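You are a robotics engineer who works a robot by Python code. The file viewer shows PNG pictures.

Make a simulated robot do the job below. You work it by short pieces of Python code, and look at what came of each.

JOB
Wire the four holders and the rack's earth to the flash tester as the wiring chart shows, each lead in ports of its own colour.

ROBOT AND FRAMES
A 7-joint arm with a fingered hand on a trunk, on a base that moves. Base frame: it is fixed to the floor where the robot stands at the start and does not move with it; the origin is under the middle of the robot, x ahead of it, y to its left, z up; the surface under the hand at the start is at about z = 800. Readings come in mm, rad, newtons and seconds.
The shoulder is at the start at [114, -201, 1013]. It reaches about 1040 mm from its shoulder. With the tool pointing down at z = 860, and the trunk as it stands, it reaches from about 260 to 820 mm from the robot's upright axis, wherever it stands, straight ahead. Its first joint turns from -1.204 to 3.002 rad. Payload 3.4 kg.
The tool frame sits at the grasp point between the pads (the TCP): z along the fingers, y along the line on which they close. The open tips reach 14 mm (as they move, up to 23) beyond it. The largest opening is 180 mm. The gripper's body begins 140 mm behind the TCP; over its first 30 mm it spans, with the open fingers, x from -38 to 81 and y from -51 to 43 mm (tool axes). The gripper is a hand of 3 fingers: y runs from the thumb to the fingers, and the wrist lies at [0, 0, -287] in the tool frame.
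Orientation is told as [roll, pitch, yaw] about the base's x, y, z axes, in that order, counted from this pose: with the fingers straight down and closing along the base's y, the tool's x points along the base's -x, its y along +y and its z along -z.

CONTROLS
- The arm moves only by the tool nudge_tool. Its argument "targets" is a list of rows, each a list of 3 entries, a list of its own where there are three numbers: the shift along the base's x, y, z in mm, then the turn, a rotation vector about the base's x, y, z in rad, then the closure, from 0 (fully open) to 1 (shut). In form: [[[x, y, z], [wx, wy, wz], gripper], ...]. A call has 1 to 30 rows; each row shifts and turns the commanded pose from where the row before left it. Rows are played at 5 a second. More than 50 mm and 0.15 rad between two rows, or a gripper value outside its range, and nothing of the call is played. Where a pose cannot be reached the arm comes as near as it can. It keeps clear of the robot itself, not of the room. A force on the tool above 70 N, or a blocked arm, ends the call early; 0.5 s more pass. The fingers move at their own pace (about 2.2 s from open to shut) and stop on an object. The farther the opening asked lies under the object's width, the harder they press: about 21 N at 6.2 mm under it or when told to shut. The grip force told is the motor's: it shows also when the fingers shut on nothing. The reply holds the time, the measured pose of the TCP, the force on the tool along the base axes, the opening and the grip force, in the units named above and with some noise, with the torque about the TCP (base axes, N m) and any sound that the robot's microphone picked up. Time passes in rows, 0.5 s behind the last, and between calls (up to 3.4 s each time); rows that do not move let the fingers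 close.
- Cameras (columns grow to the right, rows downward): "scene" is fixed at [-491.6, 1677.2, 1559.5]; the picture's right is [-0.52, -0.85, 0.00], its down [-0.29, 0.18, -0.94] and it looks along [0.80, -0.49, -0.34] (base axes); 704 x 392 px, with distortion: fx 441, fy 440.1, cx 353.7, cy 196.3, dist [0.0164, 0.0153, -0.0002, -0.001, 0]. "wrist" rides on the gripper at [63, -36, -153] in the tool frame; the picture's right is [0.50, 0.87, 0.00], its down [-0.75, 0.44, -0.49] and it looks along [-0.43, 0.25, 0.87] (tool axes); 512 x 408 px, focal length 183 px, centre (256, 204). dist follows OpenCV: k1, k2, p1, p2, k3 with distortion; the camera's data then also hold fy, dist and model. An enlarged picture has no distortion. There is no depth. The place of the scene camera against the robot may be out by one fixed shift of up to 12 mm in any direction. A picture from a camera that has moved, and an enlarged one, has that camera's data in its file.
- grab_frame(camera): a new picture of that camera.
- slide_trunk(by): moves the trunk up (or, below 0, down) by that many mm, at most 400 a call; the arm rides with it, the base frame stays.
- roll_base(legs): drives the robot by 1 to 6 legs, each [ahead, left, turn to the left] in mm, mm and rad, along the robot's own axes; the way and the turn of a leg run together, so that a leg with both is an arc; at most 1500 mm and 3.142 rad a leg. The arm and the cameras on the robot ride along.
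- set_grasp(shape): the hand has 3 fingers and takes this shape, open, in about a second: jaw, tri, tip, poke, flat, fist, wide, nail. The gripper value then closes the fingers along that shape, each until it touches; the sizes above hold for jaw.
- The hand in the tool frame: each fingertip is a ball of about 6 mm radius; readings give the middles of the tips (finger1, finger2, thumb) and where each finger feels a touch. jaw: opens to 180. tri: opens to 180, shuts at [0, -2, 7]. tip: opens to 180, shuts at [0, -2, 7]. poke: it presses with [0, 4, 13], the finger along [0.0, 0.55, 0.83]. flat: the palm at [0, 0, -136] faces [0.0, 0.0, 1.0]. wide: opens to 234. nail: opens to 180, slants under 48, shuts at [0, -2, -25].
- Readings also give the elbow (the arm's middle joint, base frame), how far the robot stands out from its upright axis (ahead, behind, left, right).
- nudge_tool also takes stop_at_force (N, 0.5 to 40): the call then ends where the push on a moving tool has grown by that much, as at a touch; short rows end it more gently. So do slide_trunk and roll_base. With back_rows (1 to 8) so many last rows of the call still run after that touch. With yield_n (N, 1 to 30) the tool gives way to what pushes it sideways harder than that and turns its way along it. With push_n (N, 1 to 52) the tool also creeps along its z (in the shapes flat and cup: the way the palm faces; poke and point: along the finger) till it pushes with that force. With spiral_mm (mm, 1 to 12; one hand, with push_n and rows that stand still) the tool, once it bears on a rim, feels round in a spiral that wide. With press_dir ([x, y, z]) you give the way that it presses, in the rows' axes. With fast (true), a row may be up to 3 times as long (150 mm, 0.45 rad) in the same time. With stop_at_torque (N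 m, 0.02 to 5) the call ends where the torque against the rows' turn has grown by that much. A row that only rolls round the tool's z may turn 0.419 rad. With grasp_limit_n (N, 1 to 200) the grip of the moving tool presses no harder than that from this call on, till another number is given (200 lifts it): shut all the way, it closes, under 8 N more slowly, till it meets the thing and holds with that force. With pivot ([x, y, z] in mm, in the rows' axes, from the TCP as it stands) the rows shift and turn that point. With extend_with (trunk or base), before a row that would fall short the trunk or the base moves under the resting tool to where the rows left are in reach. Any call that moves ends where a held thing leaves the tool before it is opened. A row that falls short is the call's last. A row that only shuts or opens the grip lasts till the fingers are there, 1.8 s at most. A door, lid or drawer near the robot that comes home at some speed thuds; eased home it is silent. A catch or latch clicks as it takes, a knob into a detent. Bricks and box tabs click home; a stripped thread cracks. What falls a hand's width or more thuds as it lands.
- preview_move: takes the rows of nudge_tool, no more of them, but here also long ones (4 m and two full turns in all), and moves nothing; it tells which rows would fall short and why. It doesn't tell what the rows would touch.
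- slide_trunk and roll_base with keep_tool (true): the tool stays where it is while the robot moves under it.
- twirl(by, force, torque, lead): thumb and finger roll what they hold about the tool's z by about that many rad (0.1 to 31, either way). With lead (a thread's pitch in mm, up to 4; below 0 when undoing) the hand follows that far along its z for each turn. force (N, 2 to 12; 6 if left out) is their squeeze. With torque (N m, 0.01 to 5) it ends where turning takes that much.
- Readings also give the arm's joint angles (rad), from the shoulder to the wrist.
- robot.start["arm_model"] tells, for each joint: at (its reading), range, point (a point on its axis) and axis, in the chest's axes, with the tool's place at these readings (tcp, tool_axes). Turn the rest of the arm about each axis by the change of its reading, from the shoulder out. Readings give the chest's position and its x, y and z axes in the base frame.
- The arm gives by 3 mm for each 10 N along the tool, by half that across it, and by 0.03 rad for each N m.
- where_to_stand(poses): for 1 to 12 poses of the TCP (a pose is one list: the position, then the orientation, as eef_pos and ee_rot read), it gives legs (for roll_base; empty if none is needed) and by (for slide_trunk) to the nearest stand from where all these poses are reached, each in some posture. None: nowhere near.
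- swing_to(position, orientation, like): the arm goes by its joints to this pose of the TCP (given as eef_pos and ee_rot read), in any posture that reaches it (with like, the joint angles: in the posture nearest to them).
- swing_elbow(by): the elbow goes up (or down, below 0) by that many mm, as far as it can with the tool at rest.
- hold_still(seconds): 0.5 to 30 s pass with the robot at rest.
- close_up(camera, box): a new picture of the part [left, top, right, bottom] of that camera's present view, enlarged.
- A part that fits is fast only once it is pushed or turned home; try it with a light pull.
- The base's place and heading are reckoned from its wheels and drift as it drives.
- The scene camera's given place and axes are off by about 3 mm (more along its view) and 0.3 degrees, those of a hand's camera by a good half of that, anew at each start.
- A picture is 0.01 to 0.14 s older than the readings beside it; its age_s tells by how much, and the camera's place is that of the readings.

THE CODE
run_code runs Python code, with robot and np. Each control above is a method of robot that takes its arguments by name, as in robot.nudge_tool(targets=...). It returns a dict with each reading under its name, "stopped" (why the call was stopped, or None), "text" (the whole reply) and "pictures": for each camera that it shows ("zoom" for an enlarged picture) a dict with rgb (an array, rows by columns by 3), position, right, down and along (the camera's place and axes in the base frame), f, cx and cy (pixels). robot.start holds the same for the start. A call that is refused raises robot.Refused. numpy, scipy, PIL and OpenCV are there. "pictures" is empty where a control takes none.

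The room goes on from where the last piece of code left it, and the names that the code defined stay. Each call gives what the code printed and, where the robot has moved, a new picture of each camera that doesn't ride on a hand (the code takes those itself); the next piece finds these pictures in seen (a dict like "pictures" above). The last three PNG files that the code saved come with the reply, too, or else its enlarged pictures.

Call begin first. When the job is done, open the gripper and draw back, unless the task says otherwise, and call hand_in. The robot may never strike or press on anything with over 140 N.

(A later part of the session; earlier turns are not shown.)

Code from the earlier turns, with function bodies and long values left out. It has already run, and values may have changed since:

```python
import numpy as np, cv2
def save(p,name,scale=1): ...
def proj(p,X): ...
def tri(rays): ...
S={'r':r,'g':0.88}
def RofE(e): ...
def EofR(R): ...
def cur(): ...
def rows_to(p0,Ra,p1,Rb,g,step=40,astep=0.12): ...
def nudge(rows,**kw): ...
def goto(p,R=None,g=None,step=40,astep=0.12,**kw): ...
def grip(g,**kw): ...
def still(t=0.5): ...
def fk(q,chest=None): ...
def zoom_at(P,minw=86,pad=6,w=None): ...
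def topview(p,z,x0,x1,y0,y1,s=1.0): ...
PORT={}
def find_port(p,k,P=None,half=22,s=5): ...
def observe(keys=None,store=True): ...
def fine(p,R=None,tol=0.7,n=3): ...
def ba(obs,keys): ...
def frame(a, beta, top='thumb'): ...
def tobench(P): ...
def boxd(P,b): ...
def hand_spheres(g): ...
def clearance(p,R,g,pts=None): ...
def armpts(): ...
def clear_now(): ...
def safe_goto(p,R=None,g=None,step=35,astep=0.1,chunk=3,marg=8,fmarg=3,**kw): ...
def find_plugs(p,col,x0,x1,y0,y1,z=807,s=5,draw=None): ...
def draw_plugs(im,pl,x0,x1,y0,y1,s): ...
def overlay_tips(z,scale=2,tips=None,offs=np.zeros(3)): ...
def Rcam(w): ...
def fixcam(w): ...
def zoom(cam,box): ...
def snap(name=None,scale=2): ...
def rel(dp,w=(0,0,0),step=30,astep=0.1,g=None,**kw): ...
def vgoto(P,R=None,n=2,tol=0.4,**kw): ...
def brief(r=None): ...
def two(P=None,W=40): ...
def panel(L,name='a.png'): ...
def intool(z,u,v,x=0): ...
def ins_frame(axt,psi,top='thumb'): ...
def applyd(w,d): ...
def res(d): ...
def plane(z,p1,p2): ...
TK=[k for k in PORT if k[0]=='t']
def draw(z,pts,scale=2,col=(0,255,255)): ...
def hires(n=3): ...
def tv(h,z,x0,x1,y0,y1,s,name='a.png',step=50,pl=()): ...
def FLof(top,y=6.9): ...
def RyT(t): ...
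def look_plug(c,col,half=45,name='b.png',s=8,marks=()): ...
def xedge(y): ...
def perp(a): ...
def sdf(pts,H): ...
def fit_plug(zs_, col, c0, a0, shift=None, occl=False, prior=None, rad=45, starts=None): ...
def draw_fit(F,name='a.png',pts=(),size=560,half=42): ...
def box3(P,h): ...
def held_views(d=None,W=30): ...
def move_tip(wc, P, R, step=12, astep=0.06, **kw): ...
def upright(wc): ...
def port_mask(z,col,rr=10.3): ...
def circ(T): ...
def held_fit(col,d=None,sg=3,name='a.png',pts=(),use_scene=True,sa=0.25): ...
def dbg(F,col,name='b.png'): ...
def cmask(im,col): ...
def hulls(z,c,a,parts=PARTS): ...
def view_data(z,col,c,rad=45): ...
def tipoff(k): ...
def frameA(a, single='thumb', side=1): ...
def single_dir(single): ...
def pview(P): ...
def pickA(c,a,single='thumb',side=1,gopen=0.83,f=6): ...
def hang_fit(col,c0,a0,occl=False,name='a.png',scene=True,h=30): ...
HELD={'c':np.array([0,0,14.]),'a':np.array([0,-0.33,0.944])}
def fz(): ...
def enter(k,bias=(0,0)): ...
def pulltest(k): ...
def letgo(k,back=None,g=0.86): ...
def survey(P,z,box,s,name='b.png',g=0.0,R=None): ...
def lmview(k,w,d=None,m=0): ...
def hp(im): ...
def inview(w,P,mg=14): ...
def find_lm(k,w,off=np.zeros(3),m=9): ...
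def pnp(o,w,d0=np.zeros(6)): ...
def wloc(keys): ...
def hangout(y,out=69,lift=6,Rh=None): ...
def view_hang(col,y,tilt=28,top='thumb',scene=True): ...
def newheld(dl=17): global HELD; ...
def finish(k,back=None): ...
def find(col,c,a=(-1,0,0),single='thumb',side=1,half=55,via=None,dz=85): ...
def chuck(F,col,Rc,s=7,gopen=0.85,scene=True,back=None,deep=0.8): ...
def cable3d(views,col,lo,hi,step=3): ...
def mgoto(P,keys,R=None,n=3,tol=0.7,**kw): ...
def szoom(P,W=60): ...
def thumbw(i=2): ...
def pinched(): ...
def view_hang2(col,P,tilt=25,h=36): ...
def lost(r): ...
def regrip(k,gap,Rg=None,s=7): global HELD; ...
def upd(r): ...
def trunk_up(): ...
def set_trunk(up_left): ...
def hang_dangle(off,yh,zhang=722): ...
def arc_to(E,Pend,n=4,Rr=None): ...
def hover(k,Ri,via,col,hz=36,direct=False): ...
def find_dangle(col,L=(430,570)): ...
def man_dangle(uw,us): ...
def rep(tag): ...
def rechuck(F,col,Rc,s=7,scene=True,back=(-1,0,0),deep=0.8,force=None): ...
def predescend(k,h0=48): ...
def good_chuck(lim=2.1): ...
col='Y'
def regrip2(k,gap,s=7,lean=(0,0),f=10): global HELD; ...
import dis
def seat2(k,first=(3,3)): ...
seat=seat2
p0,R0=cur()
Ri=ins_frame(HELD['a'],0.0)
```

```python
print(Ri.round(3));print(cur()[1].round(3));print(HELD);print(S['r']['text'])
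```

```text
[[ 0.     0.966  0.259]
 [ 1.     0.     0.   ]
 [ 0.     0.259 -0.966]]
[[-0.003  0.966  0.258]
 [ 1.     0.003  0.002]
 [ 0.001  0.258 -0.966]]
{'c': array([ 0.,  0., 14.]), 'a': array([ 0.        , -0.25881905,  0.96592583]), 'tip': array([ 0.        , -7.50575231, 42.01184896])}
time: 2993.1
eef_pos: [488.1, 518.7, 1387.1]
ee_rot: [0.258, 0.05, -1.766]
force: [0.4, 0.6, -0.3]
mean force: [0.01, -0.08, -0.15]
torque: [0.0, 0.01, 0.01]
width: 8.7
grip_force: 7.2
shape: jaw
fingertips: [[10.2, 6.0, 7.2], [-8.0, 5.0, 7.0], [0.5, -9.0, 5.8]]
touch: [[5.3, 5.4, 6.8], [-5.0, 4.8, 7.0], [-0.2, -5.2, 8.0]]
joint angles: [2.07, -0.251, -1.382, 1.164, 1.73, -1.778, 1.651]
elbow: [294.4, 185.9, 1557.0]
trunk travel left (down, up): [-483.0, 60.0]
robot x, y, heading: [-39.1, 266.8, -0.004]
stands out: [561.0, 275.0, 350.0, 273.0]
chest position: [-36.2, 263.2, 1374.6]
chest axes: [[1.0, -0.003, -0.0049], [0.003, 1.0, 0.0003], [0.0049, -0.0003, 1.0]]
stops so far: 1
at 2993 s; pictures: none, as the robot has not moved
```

```python
print(R0.round(3))
R0=np.diag([-1.,1,-1])
import types
used={}
for n,f in list(globals().items()):
    if isinstance(f,types.FunctionType) and f.__globals__ is globals():
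        def names(co):
            s=set(i.argval for i in dis.get_instructions(co) if i.opname=='LOAD_GLOBAL')
            for c_ in co.co_consts:
                if isinstance(c_,types.CodeType): s|=names(c_)
            return s
        for g_ in names(f.__code__):
            if g_ in globals() and not isinstance(globals()[g_],(types.FunctionType,types.ModuleType,type)): used.setdefault(g_,[]).append(n)
for g_,v in used.items(): print(g_,v[:8])
print(cur()[1].round(3))
```

```text
[[-0.979 -0.203 -0.004]
 [-0.203  0.979 -0.003]
 [ 0.004 -0.002 -1.   ]]
robot ['zoom', 'nudge', 'grip', 'still', 'snap', 'safe_goto', 'pickA', 'seat']
R0 ['RofE', 'EofR']
S ['cur', 'upd', 'goto', 'grip', 'fk', 'safe_goto', 'fine', 'armpts']
Q0 ['fk']
AM ['fk']
AX ['fk']
PT ['fk']
PORT ['find_port', 'observe', 'ba', 'pnp', 'res', 'wloc', 'port_mask', 'tipoff']
OBS ['observe']
scc ['szoom']
sc ['szoom']
DS ['szoom']
TH ['tobench']
NAMES ['clearance']
BOX ['clearance']
MAP ['pnp', 'wloc']
RCT ['fixcam']
DC ['fixcam']
CPOS ['fixcam']
so ['res']
c_ ['res']
DONE ['wloc', 'letgo']
pick ['wloc']
THS ['hulls', 'port_mask']
HELD ['held_fit', 'move_tip', 'upright', 'tipoff', 'enter', 'newheld', 'hover', 'regrip']
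TK ['tipoff', 'hover', 'regrip', 'regrip2']
RK ['tipoff', 'hover', 'regrip', 'regrip2']
CT ['chuck', 'rechuck']
SL ['lmview', 'find_lm']
LM ['lmview', 'find_lm']
ZT ['hangout', 'find', 'find_dangle']
KNOWN ['_upd0']
Ri ['hang_dangle', 'arc_to']
[[ 0.194  0.946  0.26 ]
 [ 0.98  -0.2   -0.002]
 [ 0.05   0.255 -0.966]]
at 2993 s; pictures: none, as the robot has not moved
```

```python
r=safe_goto([440,460,1385],Ri,step=6);still(2.0);brief()
off=find_dangle(col)
```

```text
time: 3000.3 | eef_pos: [440.8, 460.4, 1383.6] | ee_rot: [0.255, -0.003, -1.578] | force: [0.2, -0.3, -0.4] | mean force: [-0.01, 0.09, -0.17] | torque: [-0.02, 0.03, 0.0] | width: 8.7 | grip_force: 7.2 | fingertips: [[10.2, 6.0, 7.2], [-8.0, 5.0, 7.0], [0.5, -9.0, 5.8]] | touch: [[6.0, 5.1, 6.8], [-5.4, 3.8, 7.1], [-0.3, -5.5, 8.2]]
dangle [486. 486. 860.] [  45.   26. -523.] 338
at 3000 s; pictures: scene, a.png
```

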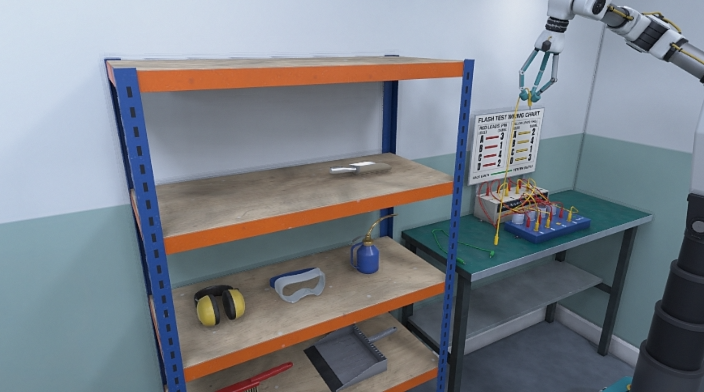

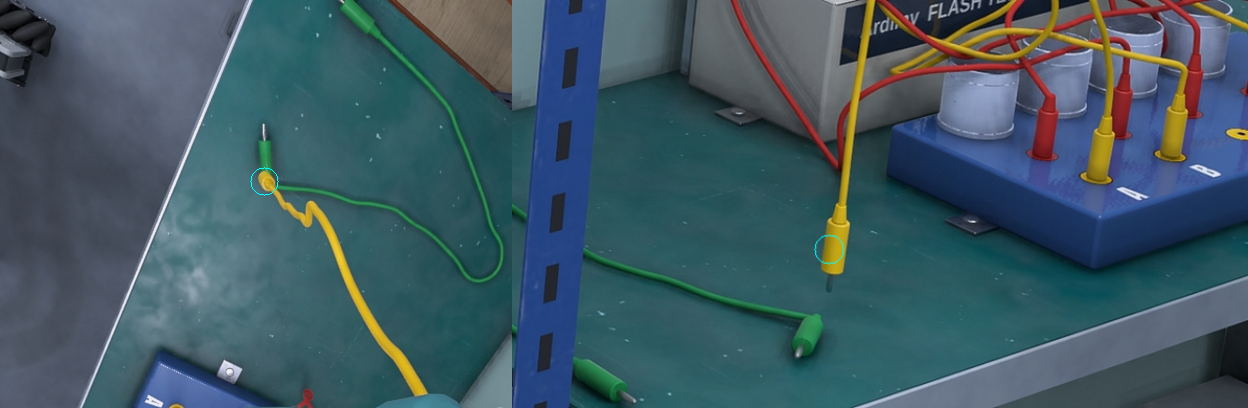

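```python
k='tY1';print(PORT[k])
r=hang_dangle(off,455)
if r is not None:
    r=arc_to([xedge(455),455,801],[PORT[k][0]-30,PORT[k][1]+10,1040])
    r=safe_goto([PORT[k][0]-35,PORT[k][1]+12,1040],Ri,step=12);still(0.8);rep('arc');print(clear_now())
    wc,d,q=wloc(TK);print(d.round(2),q)
    zw=zoom_at(box3(PORT[k]+[0,0,15],55));zs=szoom(PORT[k]+[0,0,15],50)
    save(zw,'a.png',1.5);save(zs,'b.png',1.5)
    Q=cable3d([zw,zs],'R',PORT[k]+[-60,-50,0],PORT[k]+[45,40,70],step=2)
    for x0 in range(-60,45,8):
        q=Q[abs(Q[:,0]-PORT[k][0]-x0)<4]
        if len(q): print(x0,(np.median(q,0)-PORT[k]).round(0),len(q),q.std(0).round(0))
```

```text
[724.99053263 227.11943652 902.80974768]
tgt [ 344.  429. 1369.]
radii 449.0 428.0
arc circ [0.1 0.3] r 10.5 w 10.4 F 7.6 [[10.0, 3.7], [-9.6, 4.1], [-0.3, -10.2]]
{'finger': (94.0, 'chart'), 'palm': (106.9, 'chart'), 'wrist': (127.0, 'chart'), 'camera': (171.1, 'chart'), 'forearm': (138.5, 'chart'), 'upperarm': (368.8, 'rwall')}
[ 0.03 -3.75 -0.4   0.    0.    0.  ] (2, 0.21)
-52 [-51.  24.   4.] 2 [1. 0. 0.]
-44 [-42.  20.   4.] 15 [ 2.  3. 16.]
-36 [-36.  20.  46.] 89 [ 2.  3. 21.]
-28 [-28.  18.  54.] 83 [ 2.  3. 25.]
-20 [-20.  14.  42.] 109 [ 2.  3. 20.]
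-12 [-12.   8.   6.] 36 [ 2.  2. 13.]
-4 [-4.  4.  5.] 22 [2. 1. 2.]
4 [4. 2. 6.] 25 [2. 2. 3.]
12 [12.  0.  8.] 30 [2. 2. 3.]
20 [20. -4.  9.] 24 [1. 2. 3.]
28 [30. -8. 66.] 13 [1. 1. 2.]
36 [ 36. -12.  60.] 53 [ 2. 21.  5.]
44 [ 44. -16.  52.] 57 [ 1. 21.  5.]
at 3024 s; pictures: scene, a.png, b.png
```

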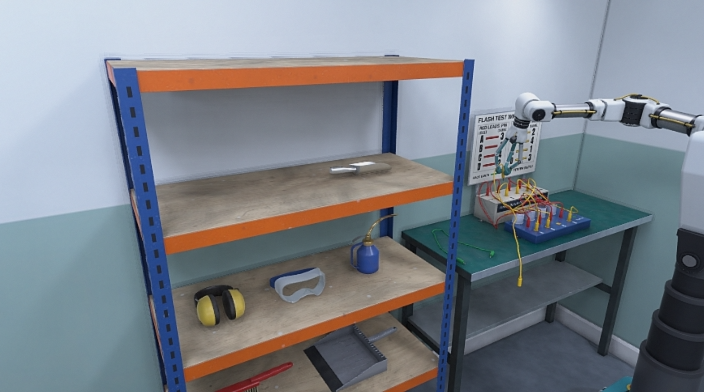

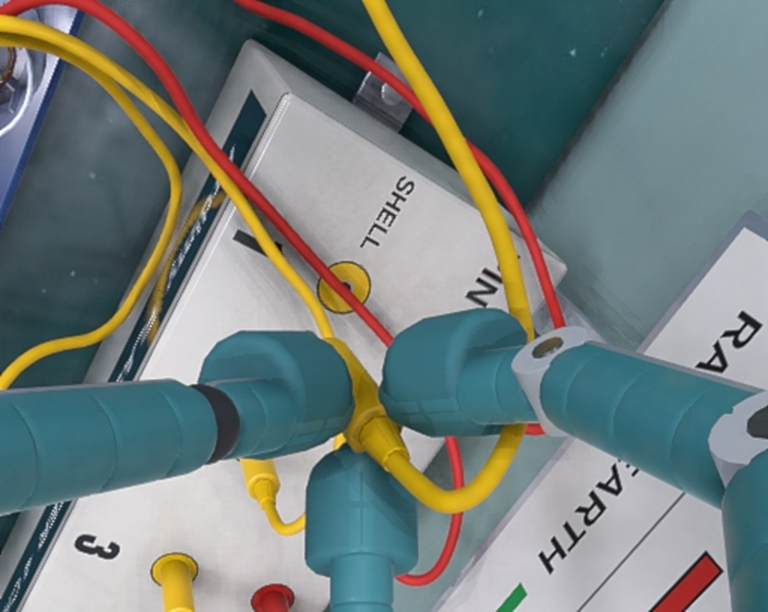

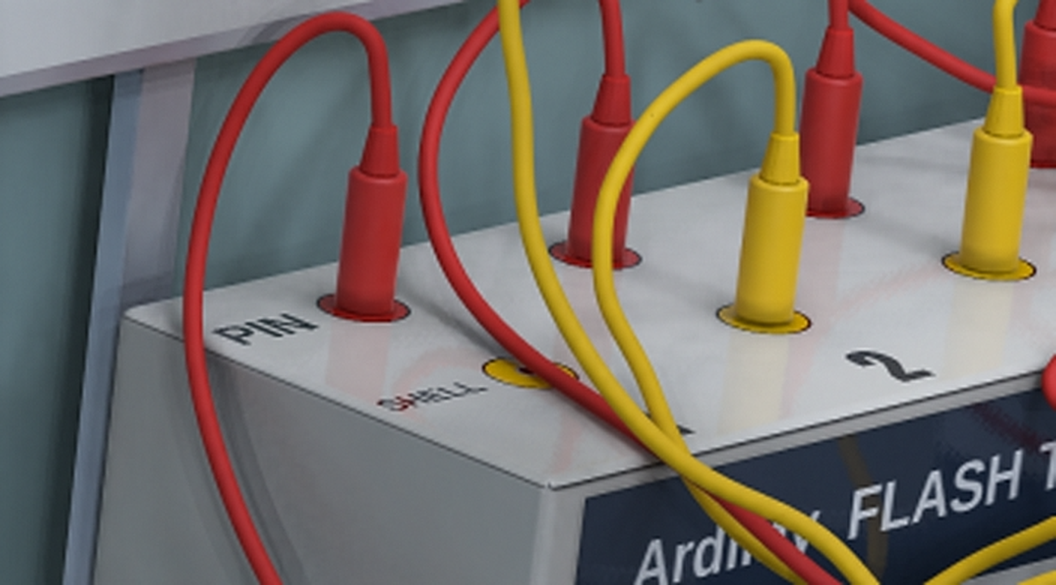

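```python
P=PORT[k]+[-6,24,50]
r=safe_goto(P-Ri@HELD['tip'],Ri,step=10);still(0.8);brief();print(clear_now())
wc,d,q=wloc(TK);print(d.round(3),q)
F=held_fit(col,d,sg=0.4,name='a.png',pts=[PORT[k]]);print('tip-port',(F['c']+29*F['a']-PORT[k]).round(1))
save(szoom(PORT[k]+[0,0,25],50),'b.png',1.5)
```

```text
time: 3027.7 | eef_pos: [715.8, 251.8, 995.5] | ee_rot: [0.262, 0.0, -1.569] | force: [0.6, 0.1, -0.5] | mean force: [0.05, -0.07, -0.43] | torque: [0.0, 0.0, -0.01] | width: 10.4 | grip_force: 7.4 | fingertips: [[10.0, 3.7, 6.5], [-9.6, 4.1, 6.8], [-0.3, -10.2, 6.1]] | touch: [[6.4, 2.8, 6.6], [-5.6, 3.0, 6.5], [0.6, -6.9, 8.0]]
{'finger': (68.7, 'chart'), 'palm': (81.7, 'chart'), 'wrist': (93.7, 'chart'), 'camera': (145.8, 'chart'), 'forearm': (105.6, 'chart'), 'upperarm': (366.3, 'chart')}
[-3.000e-01 -3.122e+00  4.300e-01  0.000e+00  1.000e-03  0.000e+00] (2, 0.26)
held c [ 0.84 -4.08 16.48] a [-0.038 -0.404  0.914] tip [ -0.26 -15.8   42.99] circ [0.1 0.3] world a [-0.153 -0.036 -0.988] sh [ 0.22 -0.44 -0.16] [(164, 658), (210, 387)]
tip-port [-14.1  23.2  47.5]
at 3028 s; pictures: scene, a.png, b.png
```

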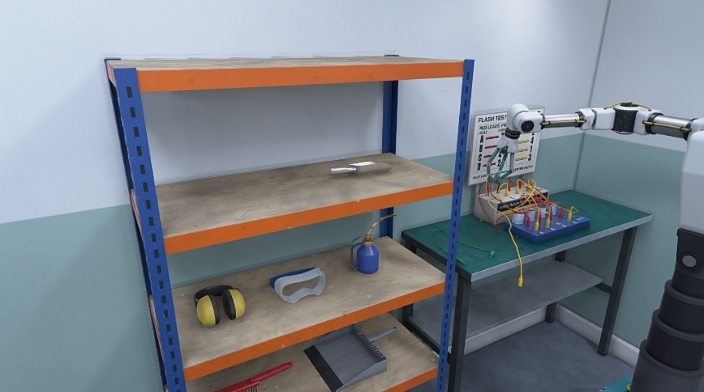

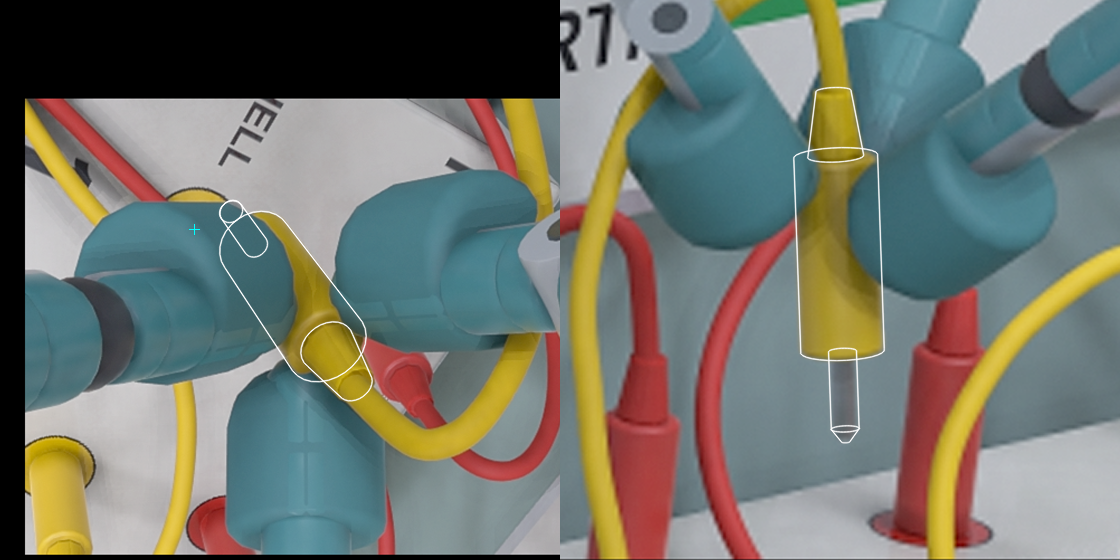

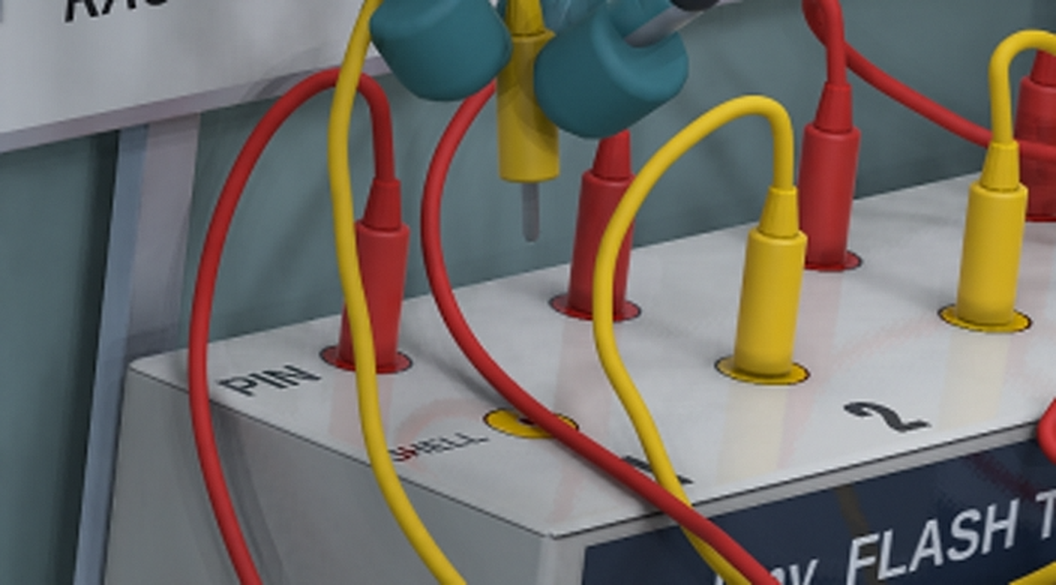

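```python
e,wc,d,q=tipoff(k)
move_tip(wc,PORT[k]+[-7,22,30],upright(wc),stop_at_force=3);still(0.5)
e,wc,d,q=tipoff(k);print(e.round(1),q)
rel(-e+[-7,22,8],step=5,stop_at_force=1.5);still(0.5)
e,wc,d,q=tipoff(k);print(e.round(1),q)
rel(-e+[-7,22,2],step=2,stop_at_force=1.5);still(0.5)
e,wc,d,q=tipoff(k);print(e.round(1),q)
L=[two(PORT[k]+[0,0,15],34)]
rel([4,-26,0],step=3,stop_at_force=1.2);still(0.5);e,wc,d,q=tipoff(k);print(e.round(1),q);brief()
L.append(two(PORT[k]+[0,0,15],34));panel(L,'a.png')
```

```text
[-6.5 21.9 29.8] (2, 0.34)
[-6.9 22.1  7.9] (2, 0.24)
[-7.1 20.9  0.5] (1, 0.13)
[-3.5 -3.8  1.7] (2, 0.21)
time: 3035.9 | eef_pos: [716.9, 222.9, 949.7] | ee_rot: [0.413, 0.036, -1.567] | force: [0.2, 0.4, 0.0] | mean force: [0.01, -0.13, -0.26] | torque: [0.0, 0.0, 0.02] | width: 10.4 | grip_force: 6.7 | fingertips: [[10.0, 3.7, 6.5], [-9.6, 4.1, 6.8], [-0.3, -10.2, 6.1]] | touch: [[6.1, 3.3, 6.9], [-5.5, 3.2, 6.5], [0.5, -6.4, 6.9]]
at 3036 s; pictures: scene, a.png
```

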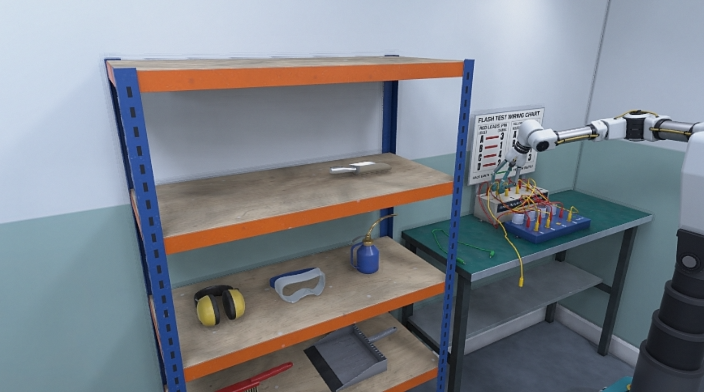

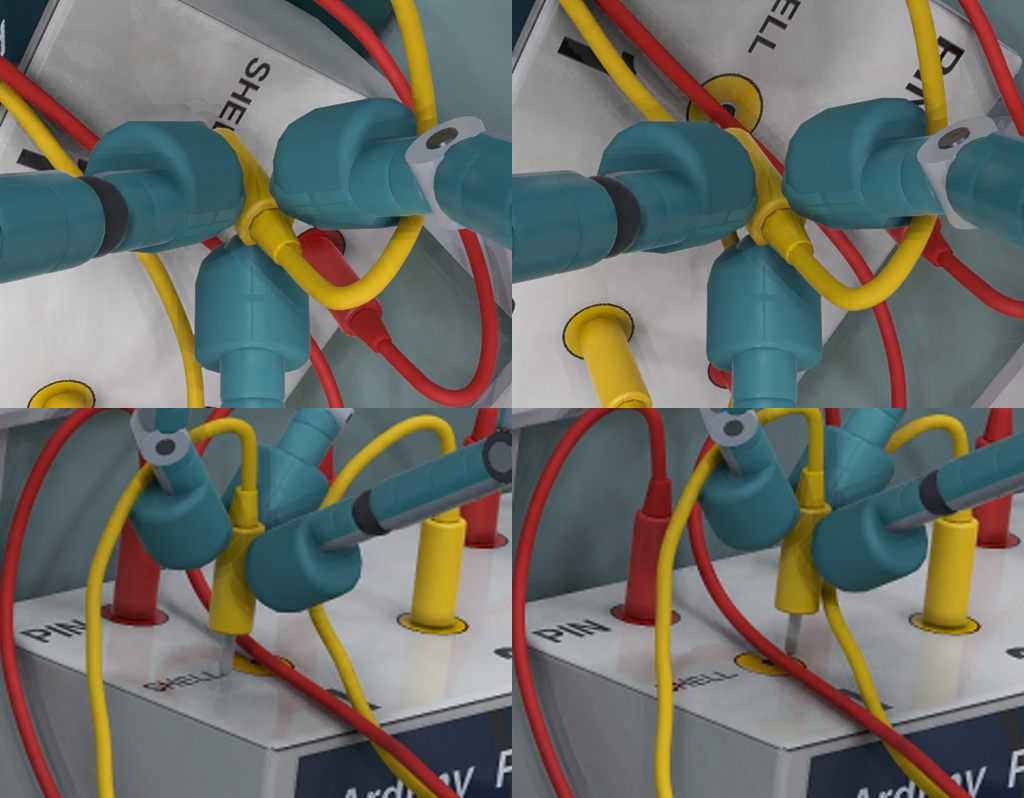

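```python
rel([0,-3.5,0],step=2)
r=rel([0,0,-6],step=0.8,stop_at_force=0.9);still(0.5);e,wc,d,q=tipoff(k);print(e.round(1),q,S['r']['mean force'])
f=S['r']['mean force'][2]
rel([0,0,1.3+max(0,f)*0.5],step=1);still(0.5);e,wc,d,q=tipoff(k);print(e.round(1),q,S['r']['mean force'])
L=[two(PORT[k]+[0,0,15],34)]
rel([2,20,0],step=2,stop_at_force=1.2);still(0.5);e,wc,d,q=tipoff(k);print(e.round(1),q);brief()
L.append(two(PORT[k]+[0,0,15],34));panel(L,'a.png')
```

```text
STOP: stopped in row 7: the force on the tool changed by as much as was aske
[-3.6 -7.3 -1.2] (2, 0.24) [-0.2, -0.18, -0.15]
[-3.8 -7.4 -0.4] (2, 0.15) [-0.04, 0.17, -0.19]
[-1.8 11.6  0.6] (2, 0.28)
time: 3043.4 | eef_pos: [720.7, 237.1, 950.0] | ee_rot: [0.414, 0.035, -1.569] | force: [0.7, -0.1, -0.2] | mean force: [-0.12, 0.18, 0.19] | torque: [0.0, -0.01, 0.04] | width: 10.5 | grip_force: 6.9 | fingertips: [[10.0, 3.7, 6.5], [-9.6, 4.1, 6.8], [-0.3, -10.2, 6.1]] | touch: [[6.7, 3.0, 6.9], [-4.5, 2.7, 6.5], [0.5, -5.1, 7.8]]
at 3043 s; pictures: scene, a.png
```

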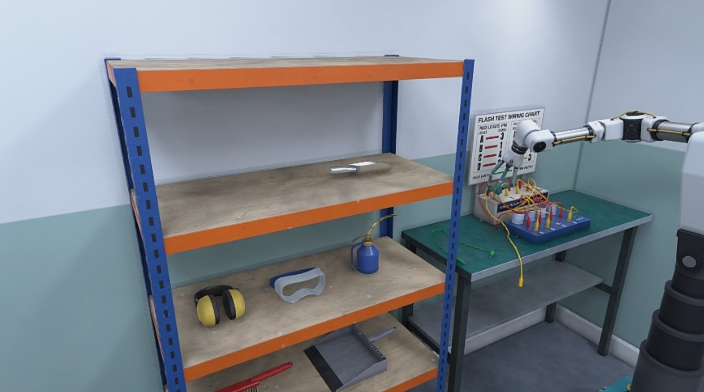

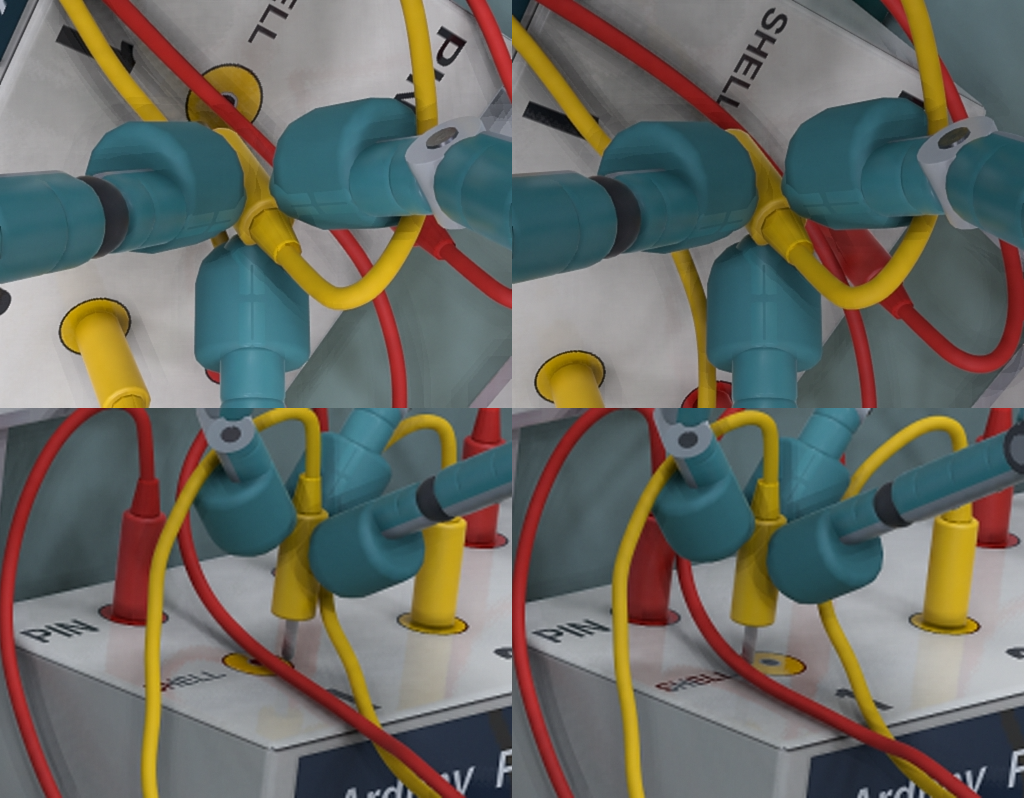

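```python
rel([1,12,0],step=2,stop_at_force=1.4);still(0.5);e,wc,d,q=tipoff(k);print(e.round(1),q);brief()
L=[two(PORT[k]+[0,0,15],34)]
rel([0,-6,1],step=2);rel(-e+[0,6,14],step=4);still(0.8);e,wc,d,q=tipoff(k);print(e.round(1),q);brief()
L.append(two(PORT[k]+[0,0,15],34));panel(L,'b.png')
F=held_fit(col,d,sg=0.4,name='a.png',pts=[PORT[k]]);print('tip-port',(F['c']+29*F['a']-PORT[k]).round(1))
```

```text
STOP: stopped in row 7: the force on the tool changed by as much as was aske
[-0.9 20.2  1. ] (2, 0.26)
time: 3045.7 | eef_pos: [721.2, 247.0, 950.0] | ee_rot: [0.414, 0.037, -1.568] | force: [-0.9, -0.5, 0.0] | mean force: [0.33, 0.27, -0.25] | torque: [0.01, -0.01, 0.0] | width: 10.4 | grip_force: 7.7 | fingertips: [[10.0, 3.7, 6.5], [-9.6, 4.1, 6.8], [0.1, -8.5, 5.5]] | touch: [[7.4, 2.5, 7.0], [-5.8, 2.9, 6.8], [0.0, -5.9, 7.0]]
[ 0.2  0.5 13.6] (2, 0.2)
time: 3049.1 | eef_pos: [721.0, 227.8, 961.0] | ee_rot: [0.414, 0.035, -1.568] | force: [1.0, 0.0, -0.7] | mean force: [-0.01, 0.17, -0.29] | torque: [-0.02, -0.02, -0.03] | width: 10.4 | grip_force: 7.1 | fingertips: [[10.0, 3.7, 6.5], [-9.6, 4.1, 6.8], [0.1, -8.5, 5.5]] | touch: [[6.8, 4.1, 6.8], [-5.5, 3.7, 6.5], [0.5, -6.3, 6.9]]
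held c [ 0.71 -3.86 16.46] a [-0.051 -0.398  0.916] tip [ -0.78 -15.4   43.03] circ [0.2 1.6] world a [ 0.003 -0.015 -1.   ] sh [ 0.5  -0.66 -0.13] [(162, 678), (174, 487)]
tip-port [ 0.6  0.  13.7]
at 3049 s; pictures: scene, b.png, a.png
```

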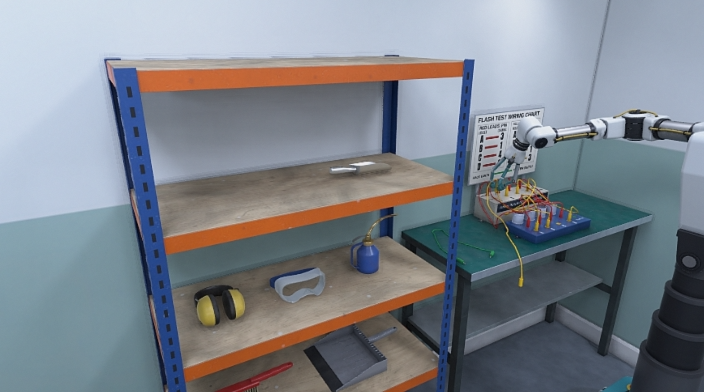

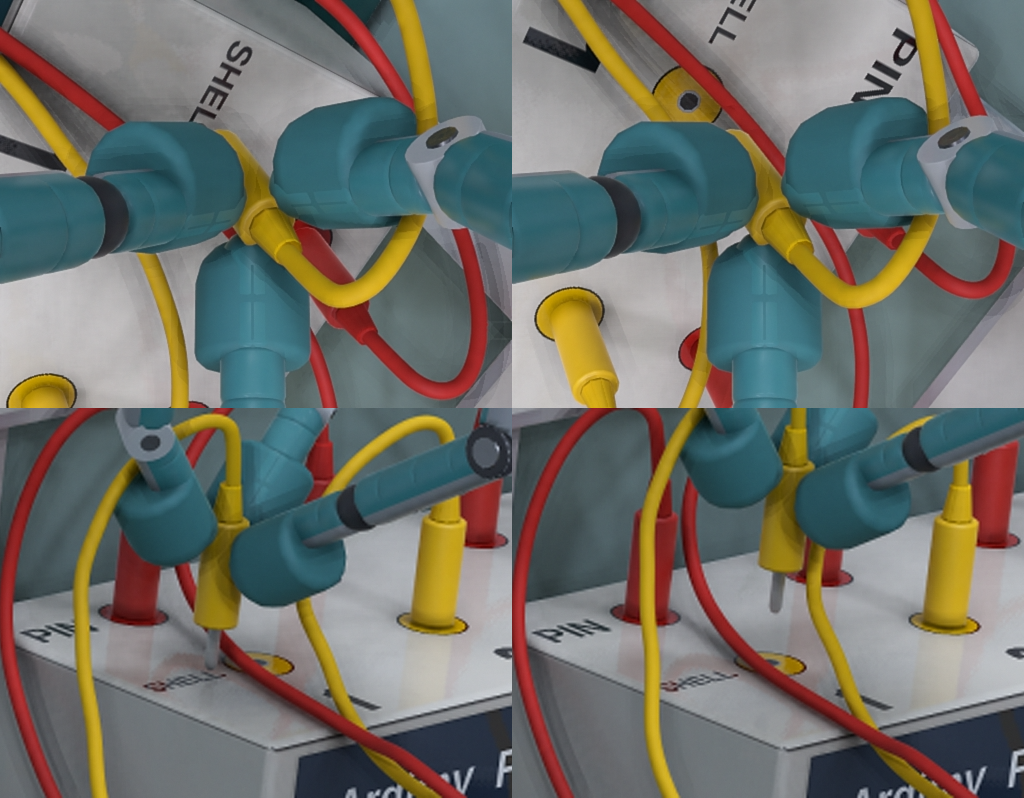

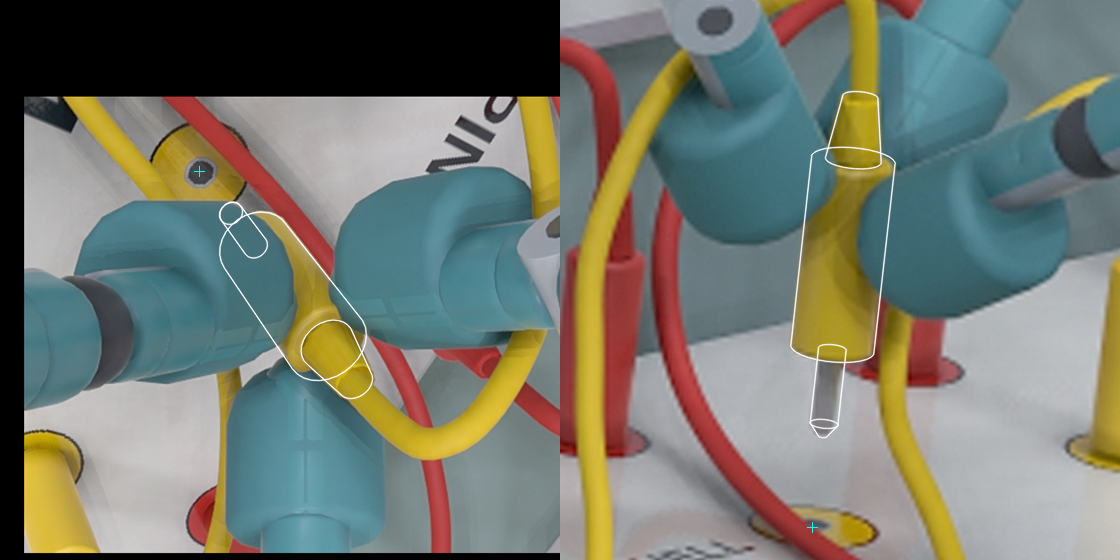

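```python
e,wc,d,q=tipoff(k)
rel(-e+[-6,0.5,4],step=3,stop_at_force=1.5);still(0.5)
e,wc,d,q=tipoff(k);rel(-e+[-6,0.5,-0.6],step=1,stop_at_force=1.5);still(0.5);e,wc,d,q=tipoff(k);print(e.round(1),S['r']['mean force'])
rel([1.5,15,0],step=1.5,stop_at_force=1.6);still(0.5);e,wc,d,q=tipoff(k);print(e.round(1),q,S['r']['mean force'])
L=[two(PORT[k]+[0,0,15],34)]
rel([0,-5,1],step=2);rel(-e+[0,5,14],step=4);still(0.8);e,wc,d,q=tipoff(k);print(e.round(1),q);brief()
L.append(two(PORT[k]+[0,0,15],34));panel(L,'b.png')
F=held_fit(col,d,sg=0.4,name='a.png',pts=[PORT[k]]);print('tip-port',(F['c']+29*F['a']-PORT[k]).round(1))
```

```text
[-6.3  0.4 -0.8] [0.42, 0.15, -0.37]
[-4.7 15.8 -1.3] (1, 0.1) [-0.33, 0.33, -0.11]
[-0.6  0.5 15.3] (2, 0.05)
time: 3059.5 | eef_pos: [721.1, 228.5, 963.5] | ee_rot: [0.414, 0.036, -1.567] | force: [-0.4, -0.7, -0.7] | mean force: [-0.12, 0.32, -0.16] | torque: [0.0, 0.0, 0.01] | width: 10.3 | grip_force: 6.8 | fingertips: [[10.0, 3.7, 6.5], [-7.9, 3.9, 7.1], [0.1, -8.5, 5.5]] | touch: [[7.1, 2.9, 6.8], [-5.4, 2.9, 7.1], [0.1, -5.7, 7.4]]
held c [ 0.77 -3.91 16.13] a [-0.069 -0.388  0.919] tip [ -1.22 -15.18  42.78] circ [1.  0.9] world a [ 0.012 -0.032 -0.999] sh [ 0.37 -0.41 -0.12] [(156, 673), (182, 469)]
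tip-port [-0.5  0.1 15.6]
at 3060 s; pictures: scene, b.png, a.png
```

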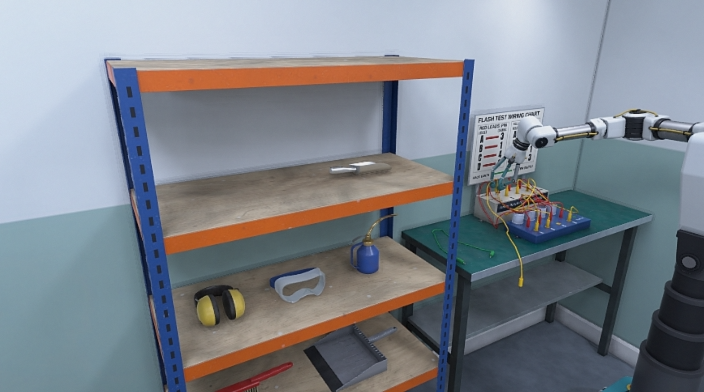

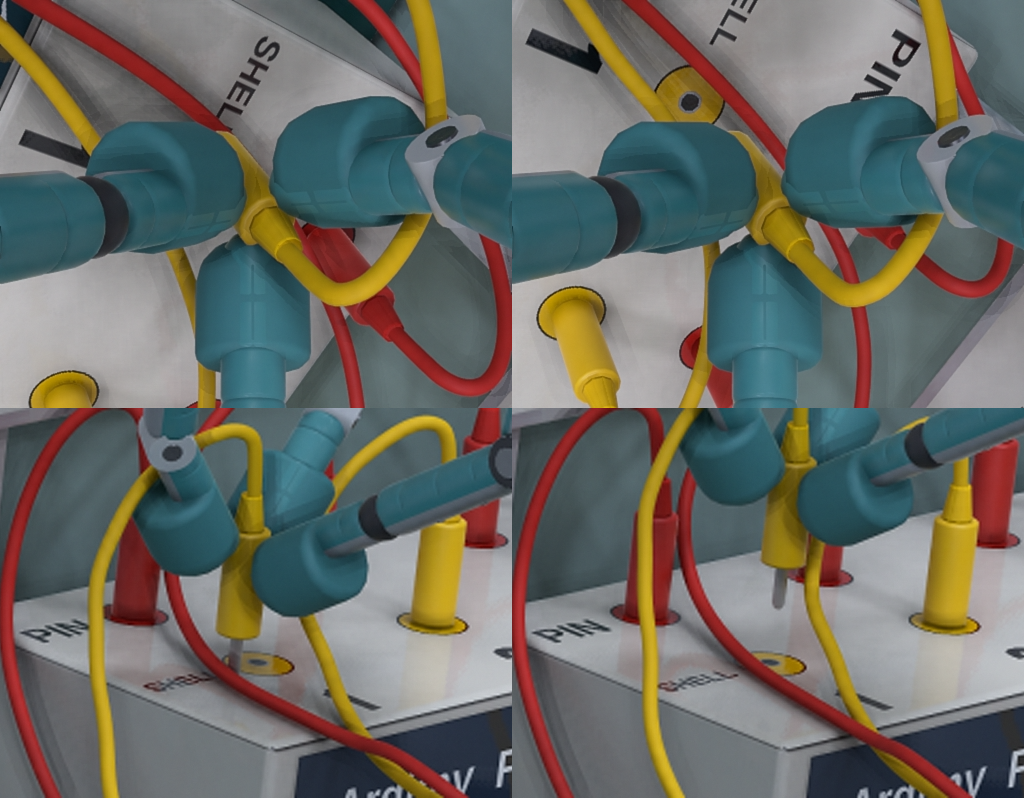

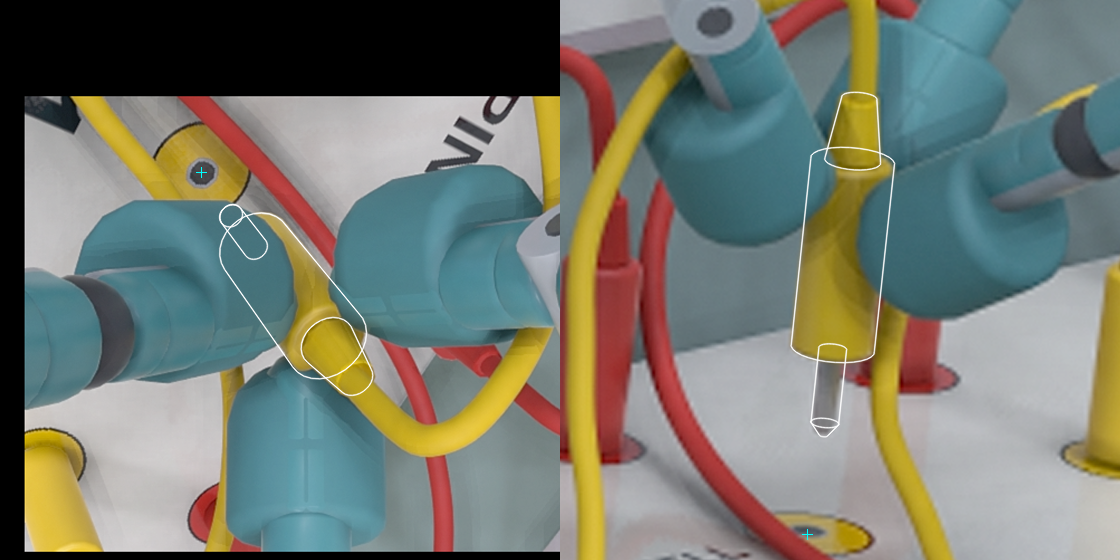

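```python
en=enter(k);print(en)
L=[two(PORT[k]+[0,0,15],30)]
if en: s_=seat(k)
L.append(two(PORT[k]+[0,0,15],30));panel(L,'b.png')
```

```text
hover [-0.06  0.4   4.21] (2, 0.11) tilt 1.9
STOP: stopped in row 10: the force on the tool changed by as much as was ask
enter [-0.67 -0.02 -5.49] (2, 0.13) f 1.55
True
NOTE: heard: snap
seat [(4.1, 0.0, -0.0, np.float64(0.9)), (3.7, -0.2, -0.1, np.float64(0.9)), (4.2, 0.0, -0.3, np.float64(0.9)), (6.5, -0.1, 0.0, np.float64(0.5)), 8.8, (6.4, -0.4, 0.1, np.float64(1.5)), 10.4, (7.2, -0.3, -0.2, np.float64(1.5)), (8.4, -0.6, 0.1, np.float64(1.5)), (9.9, -0.6, -0.4, np.float64(1.5)), (9.7, -1.1, -0.5, np.float64(1.5)), (10.9, -0.1, -0.1, np.float64(2.7)), (12.1, -0.4, 0.0, np.float64(2.7)), (8.6, -0.6, -0.5, np.float64(2.8))] [ -0.   -0.1 -16.5] True
time: 3081.6 | eef_pos: [721.5, 227.3, 930.5] | ee_rot: [0.412, 0.071, -1.568] | force: [-0.5, 0.0, 8.2] | mean force: [-0.6, -0.48, 8.55] | torque: [0.01, -0.02, 0.02] | width: 9.7 | grip_force: 10.2 | fingertips: [[10.0, 5.7, 7.9], [-8.2, 4.6, 6.7], [-0.1, -6.6, 3.8]] | touch: [[6.7, 4.3, 6.3], [-5.2, 4.0, 7.4], [-0.2, -4.4, 7.6]]
at 3082 s; pictures: scene, b.png
```

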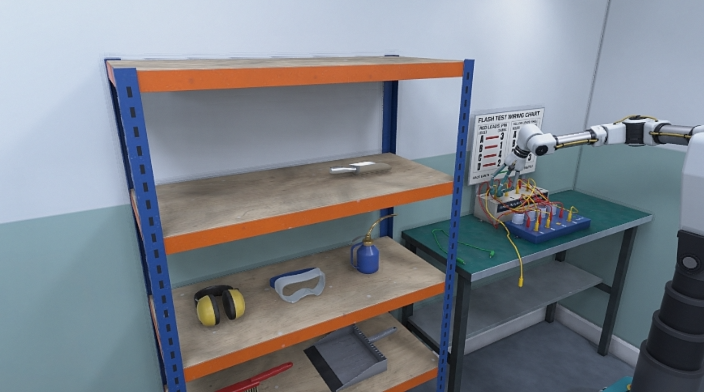

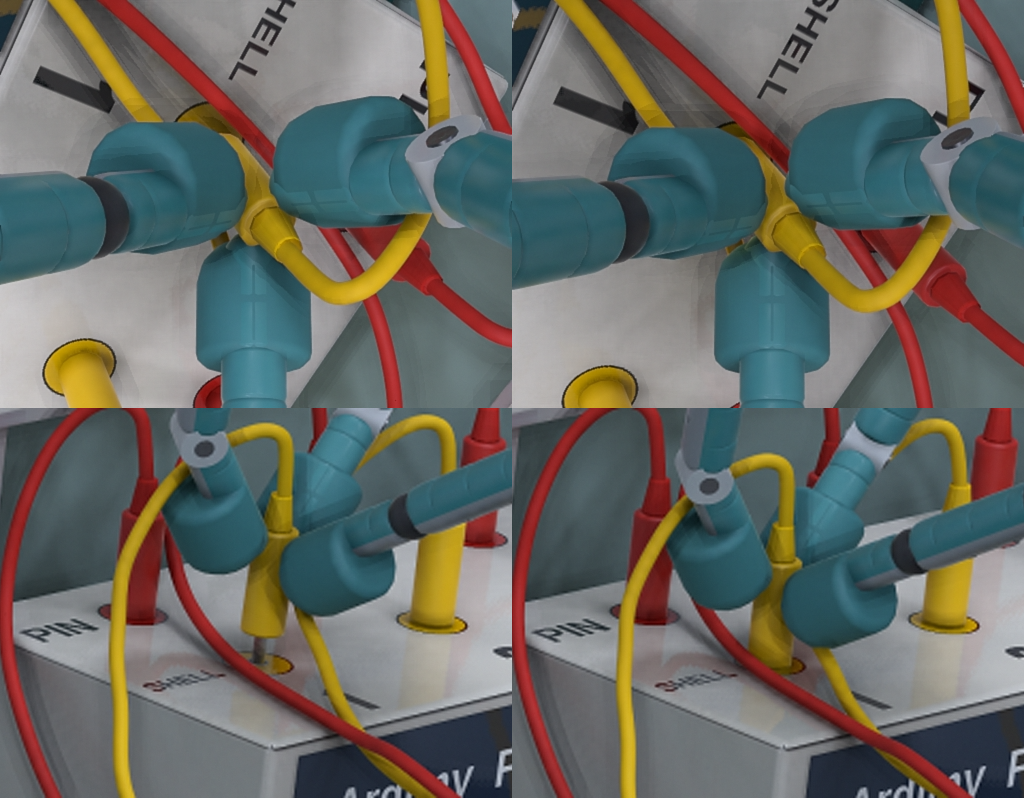

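```python
ok=pulltest(k);print('holds',ok)
if ok:
    letgo(k,back=np.array([-1.,-0.1,0]));save(szoom([580,300,860],190),'b.png',1.5);brief()
else: panel([two(PORT[k]+[0,0,15],36)],'b.png')
```

```text
pull [5.6, 3.5, 2.1, -0.7, -2.7] [ -0.2  -0.5 -14.9]
holds True
time: 3095.9 | eef_pos: [671.1, 221.9, 1020.1] | ee_rot: [0.407, 0.07, -1.567] | force: [-0.3, 0.1, 0.4] | mean force: [0.41, 0.1, 0.12] | torque: [0.01, 0.01, 0.02] | width: 25.7 | grip_force: 0.0 | fingertips: [[16.0, 10.2, 8.1], [-17.1, 11.0, 7.5], [0.4, -19.9, 7.4]]
at 3096 s; pictures: scene, a.png, b.png
```

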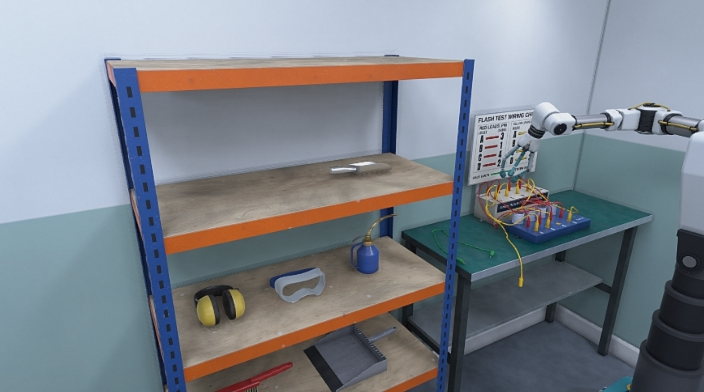

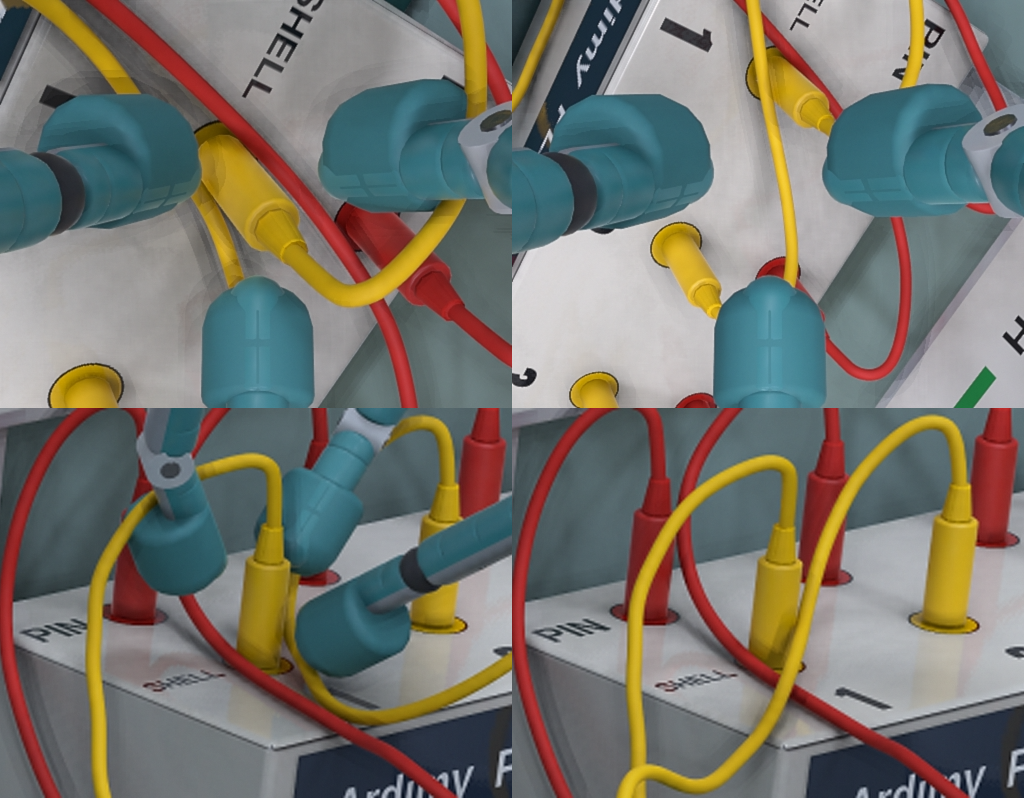

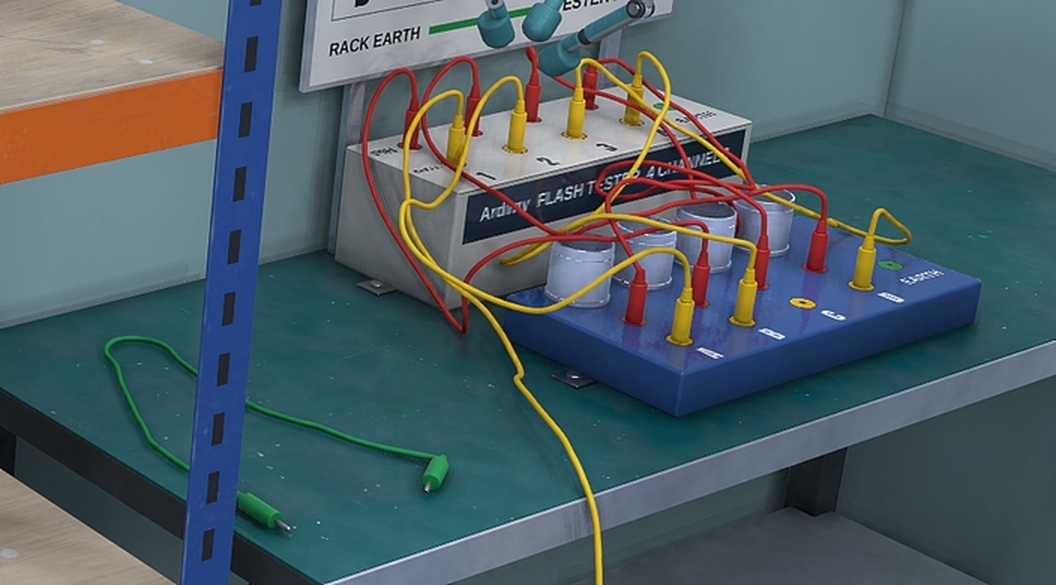

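```python
Rc=frame([-1,0,0],np.radians(-17),'thumb')
for P in [(520,330,1050),(400,430,950),(335,440,850)]:
    r=safe_goto(P,Rc,g=0.6)
    if r is None: break
zs=szoom([400,445,740],100);zw=zoom_at(box3([400,445,740],70))
Q=cable3d([zw,zs],col,[360,380,640],[440,510,810],step=3)
for z0 in range(660,820,20):
    q=Q[abs(Q[:,2]-z0)<10]
    if len(q): print(z0,np.median(q,0).round(0),len(q))
zl=np.percentile(Q[:,2],2);q=Q[(Q[:,2]>zl)&(Q[:,2]<zl+30)];Ph=np.r_[np.median(q[:,:2],0),zl+14];print(Ph)
F=view_hang2(col,Ph)
```

```text
700 [393. 437. 706.] 47
720 [387. 443. 721.] 154
740 [384. 446. 739.] 147
760 [387. 446. 757.] 81
780 [396. 440. 781.] 50
800 [405. 434. 802.] 48
[387.   443.   717.78]
{'finger': (46.2, 'table'), 'palm': (146.1, 'table'), 'wrist': (242.8, 'table'), 'camera': (186.2, 'table'), 'forearm': (253.2, 'table'), 'upperarm': (272.7, 'rack')} [1.358, -0.084, -2.108, 2.007, 0.775, -1.518, 2.307]
hang [388.8 443.7 722.3] [-0.005 -0.009 -1.   ] [ 2.8 -1.7 -0.1] [(182, 256), (362, 452)]
at 3103 s; pictures: scene, a.png
```

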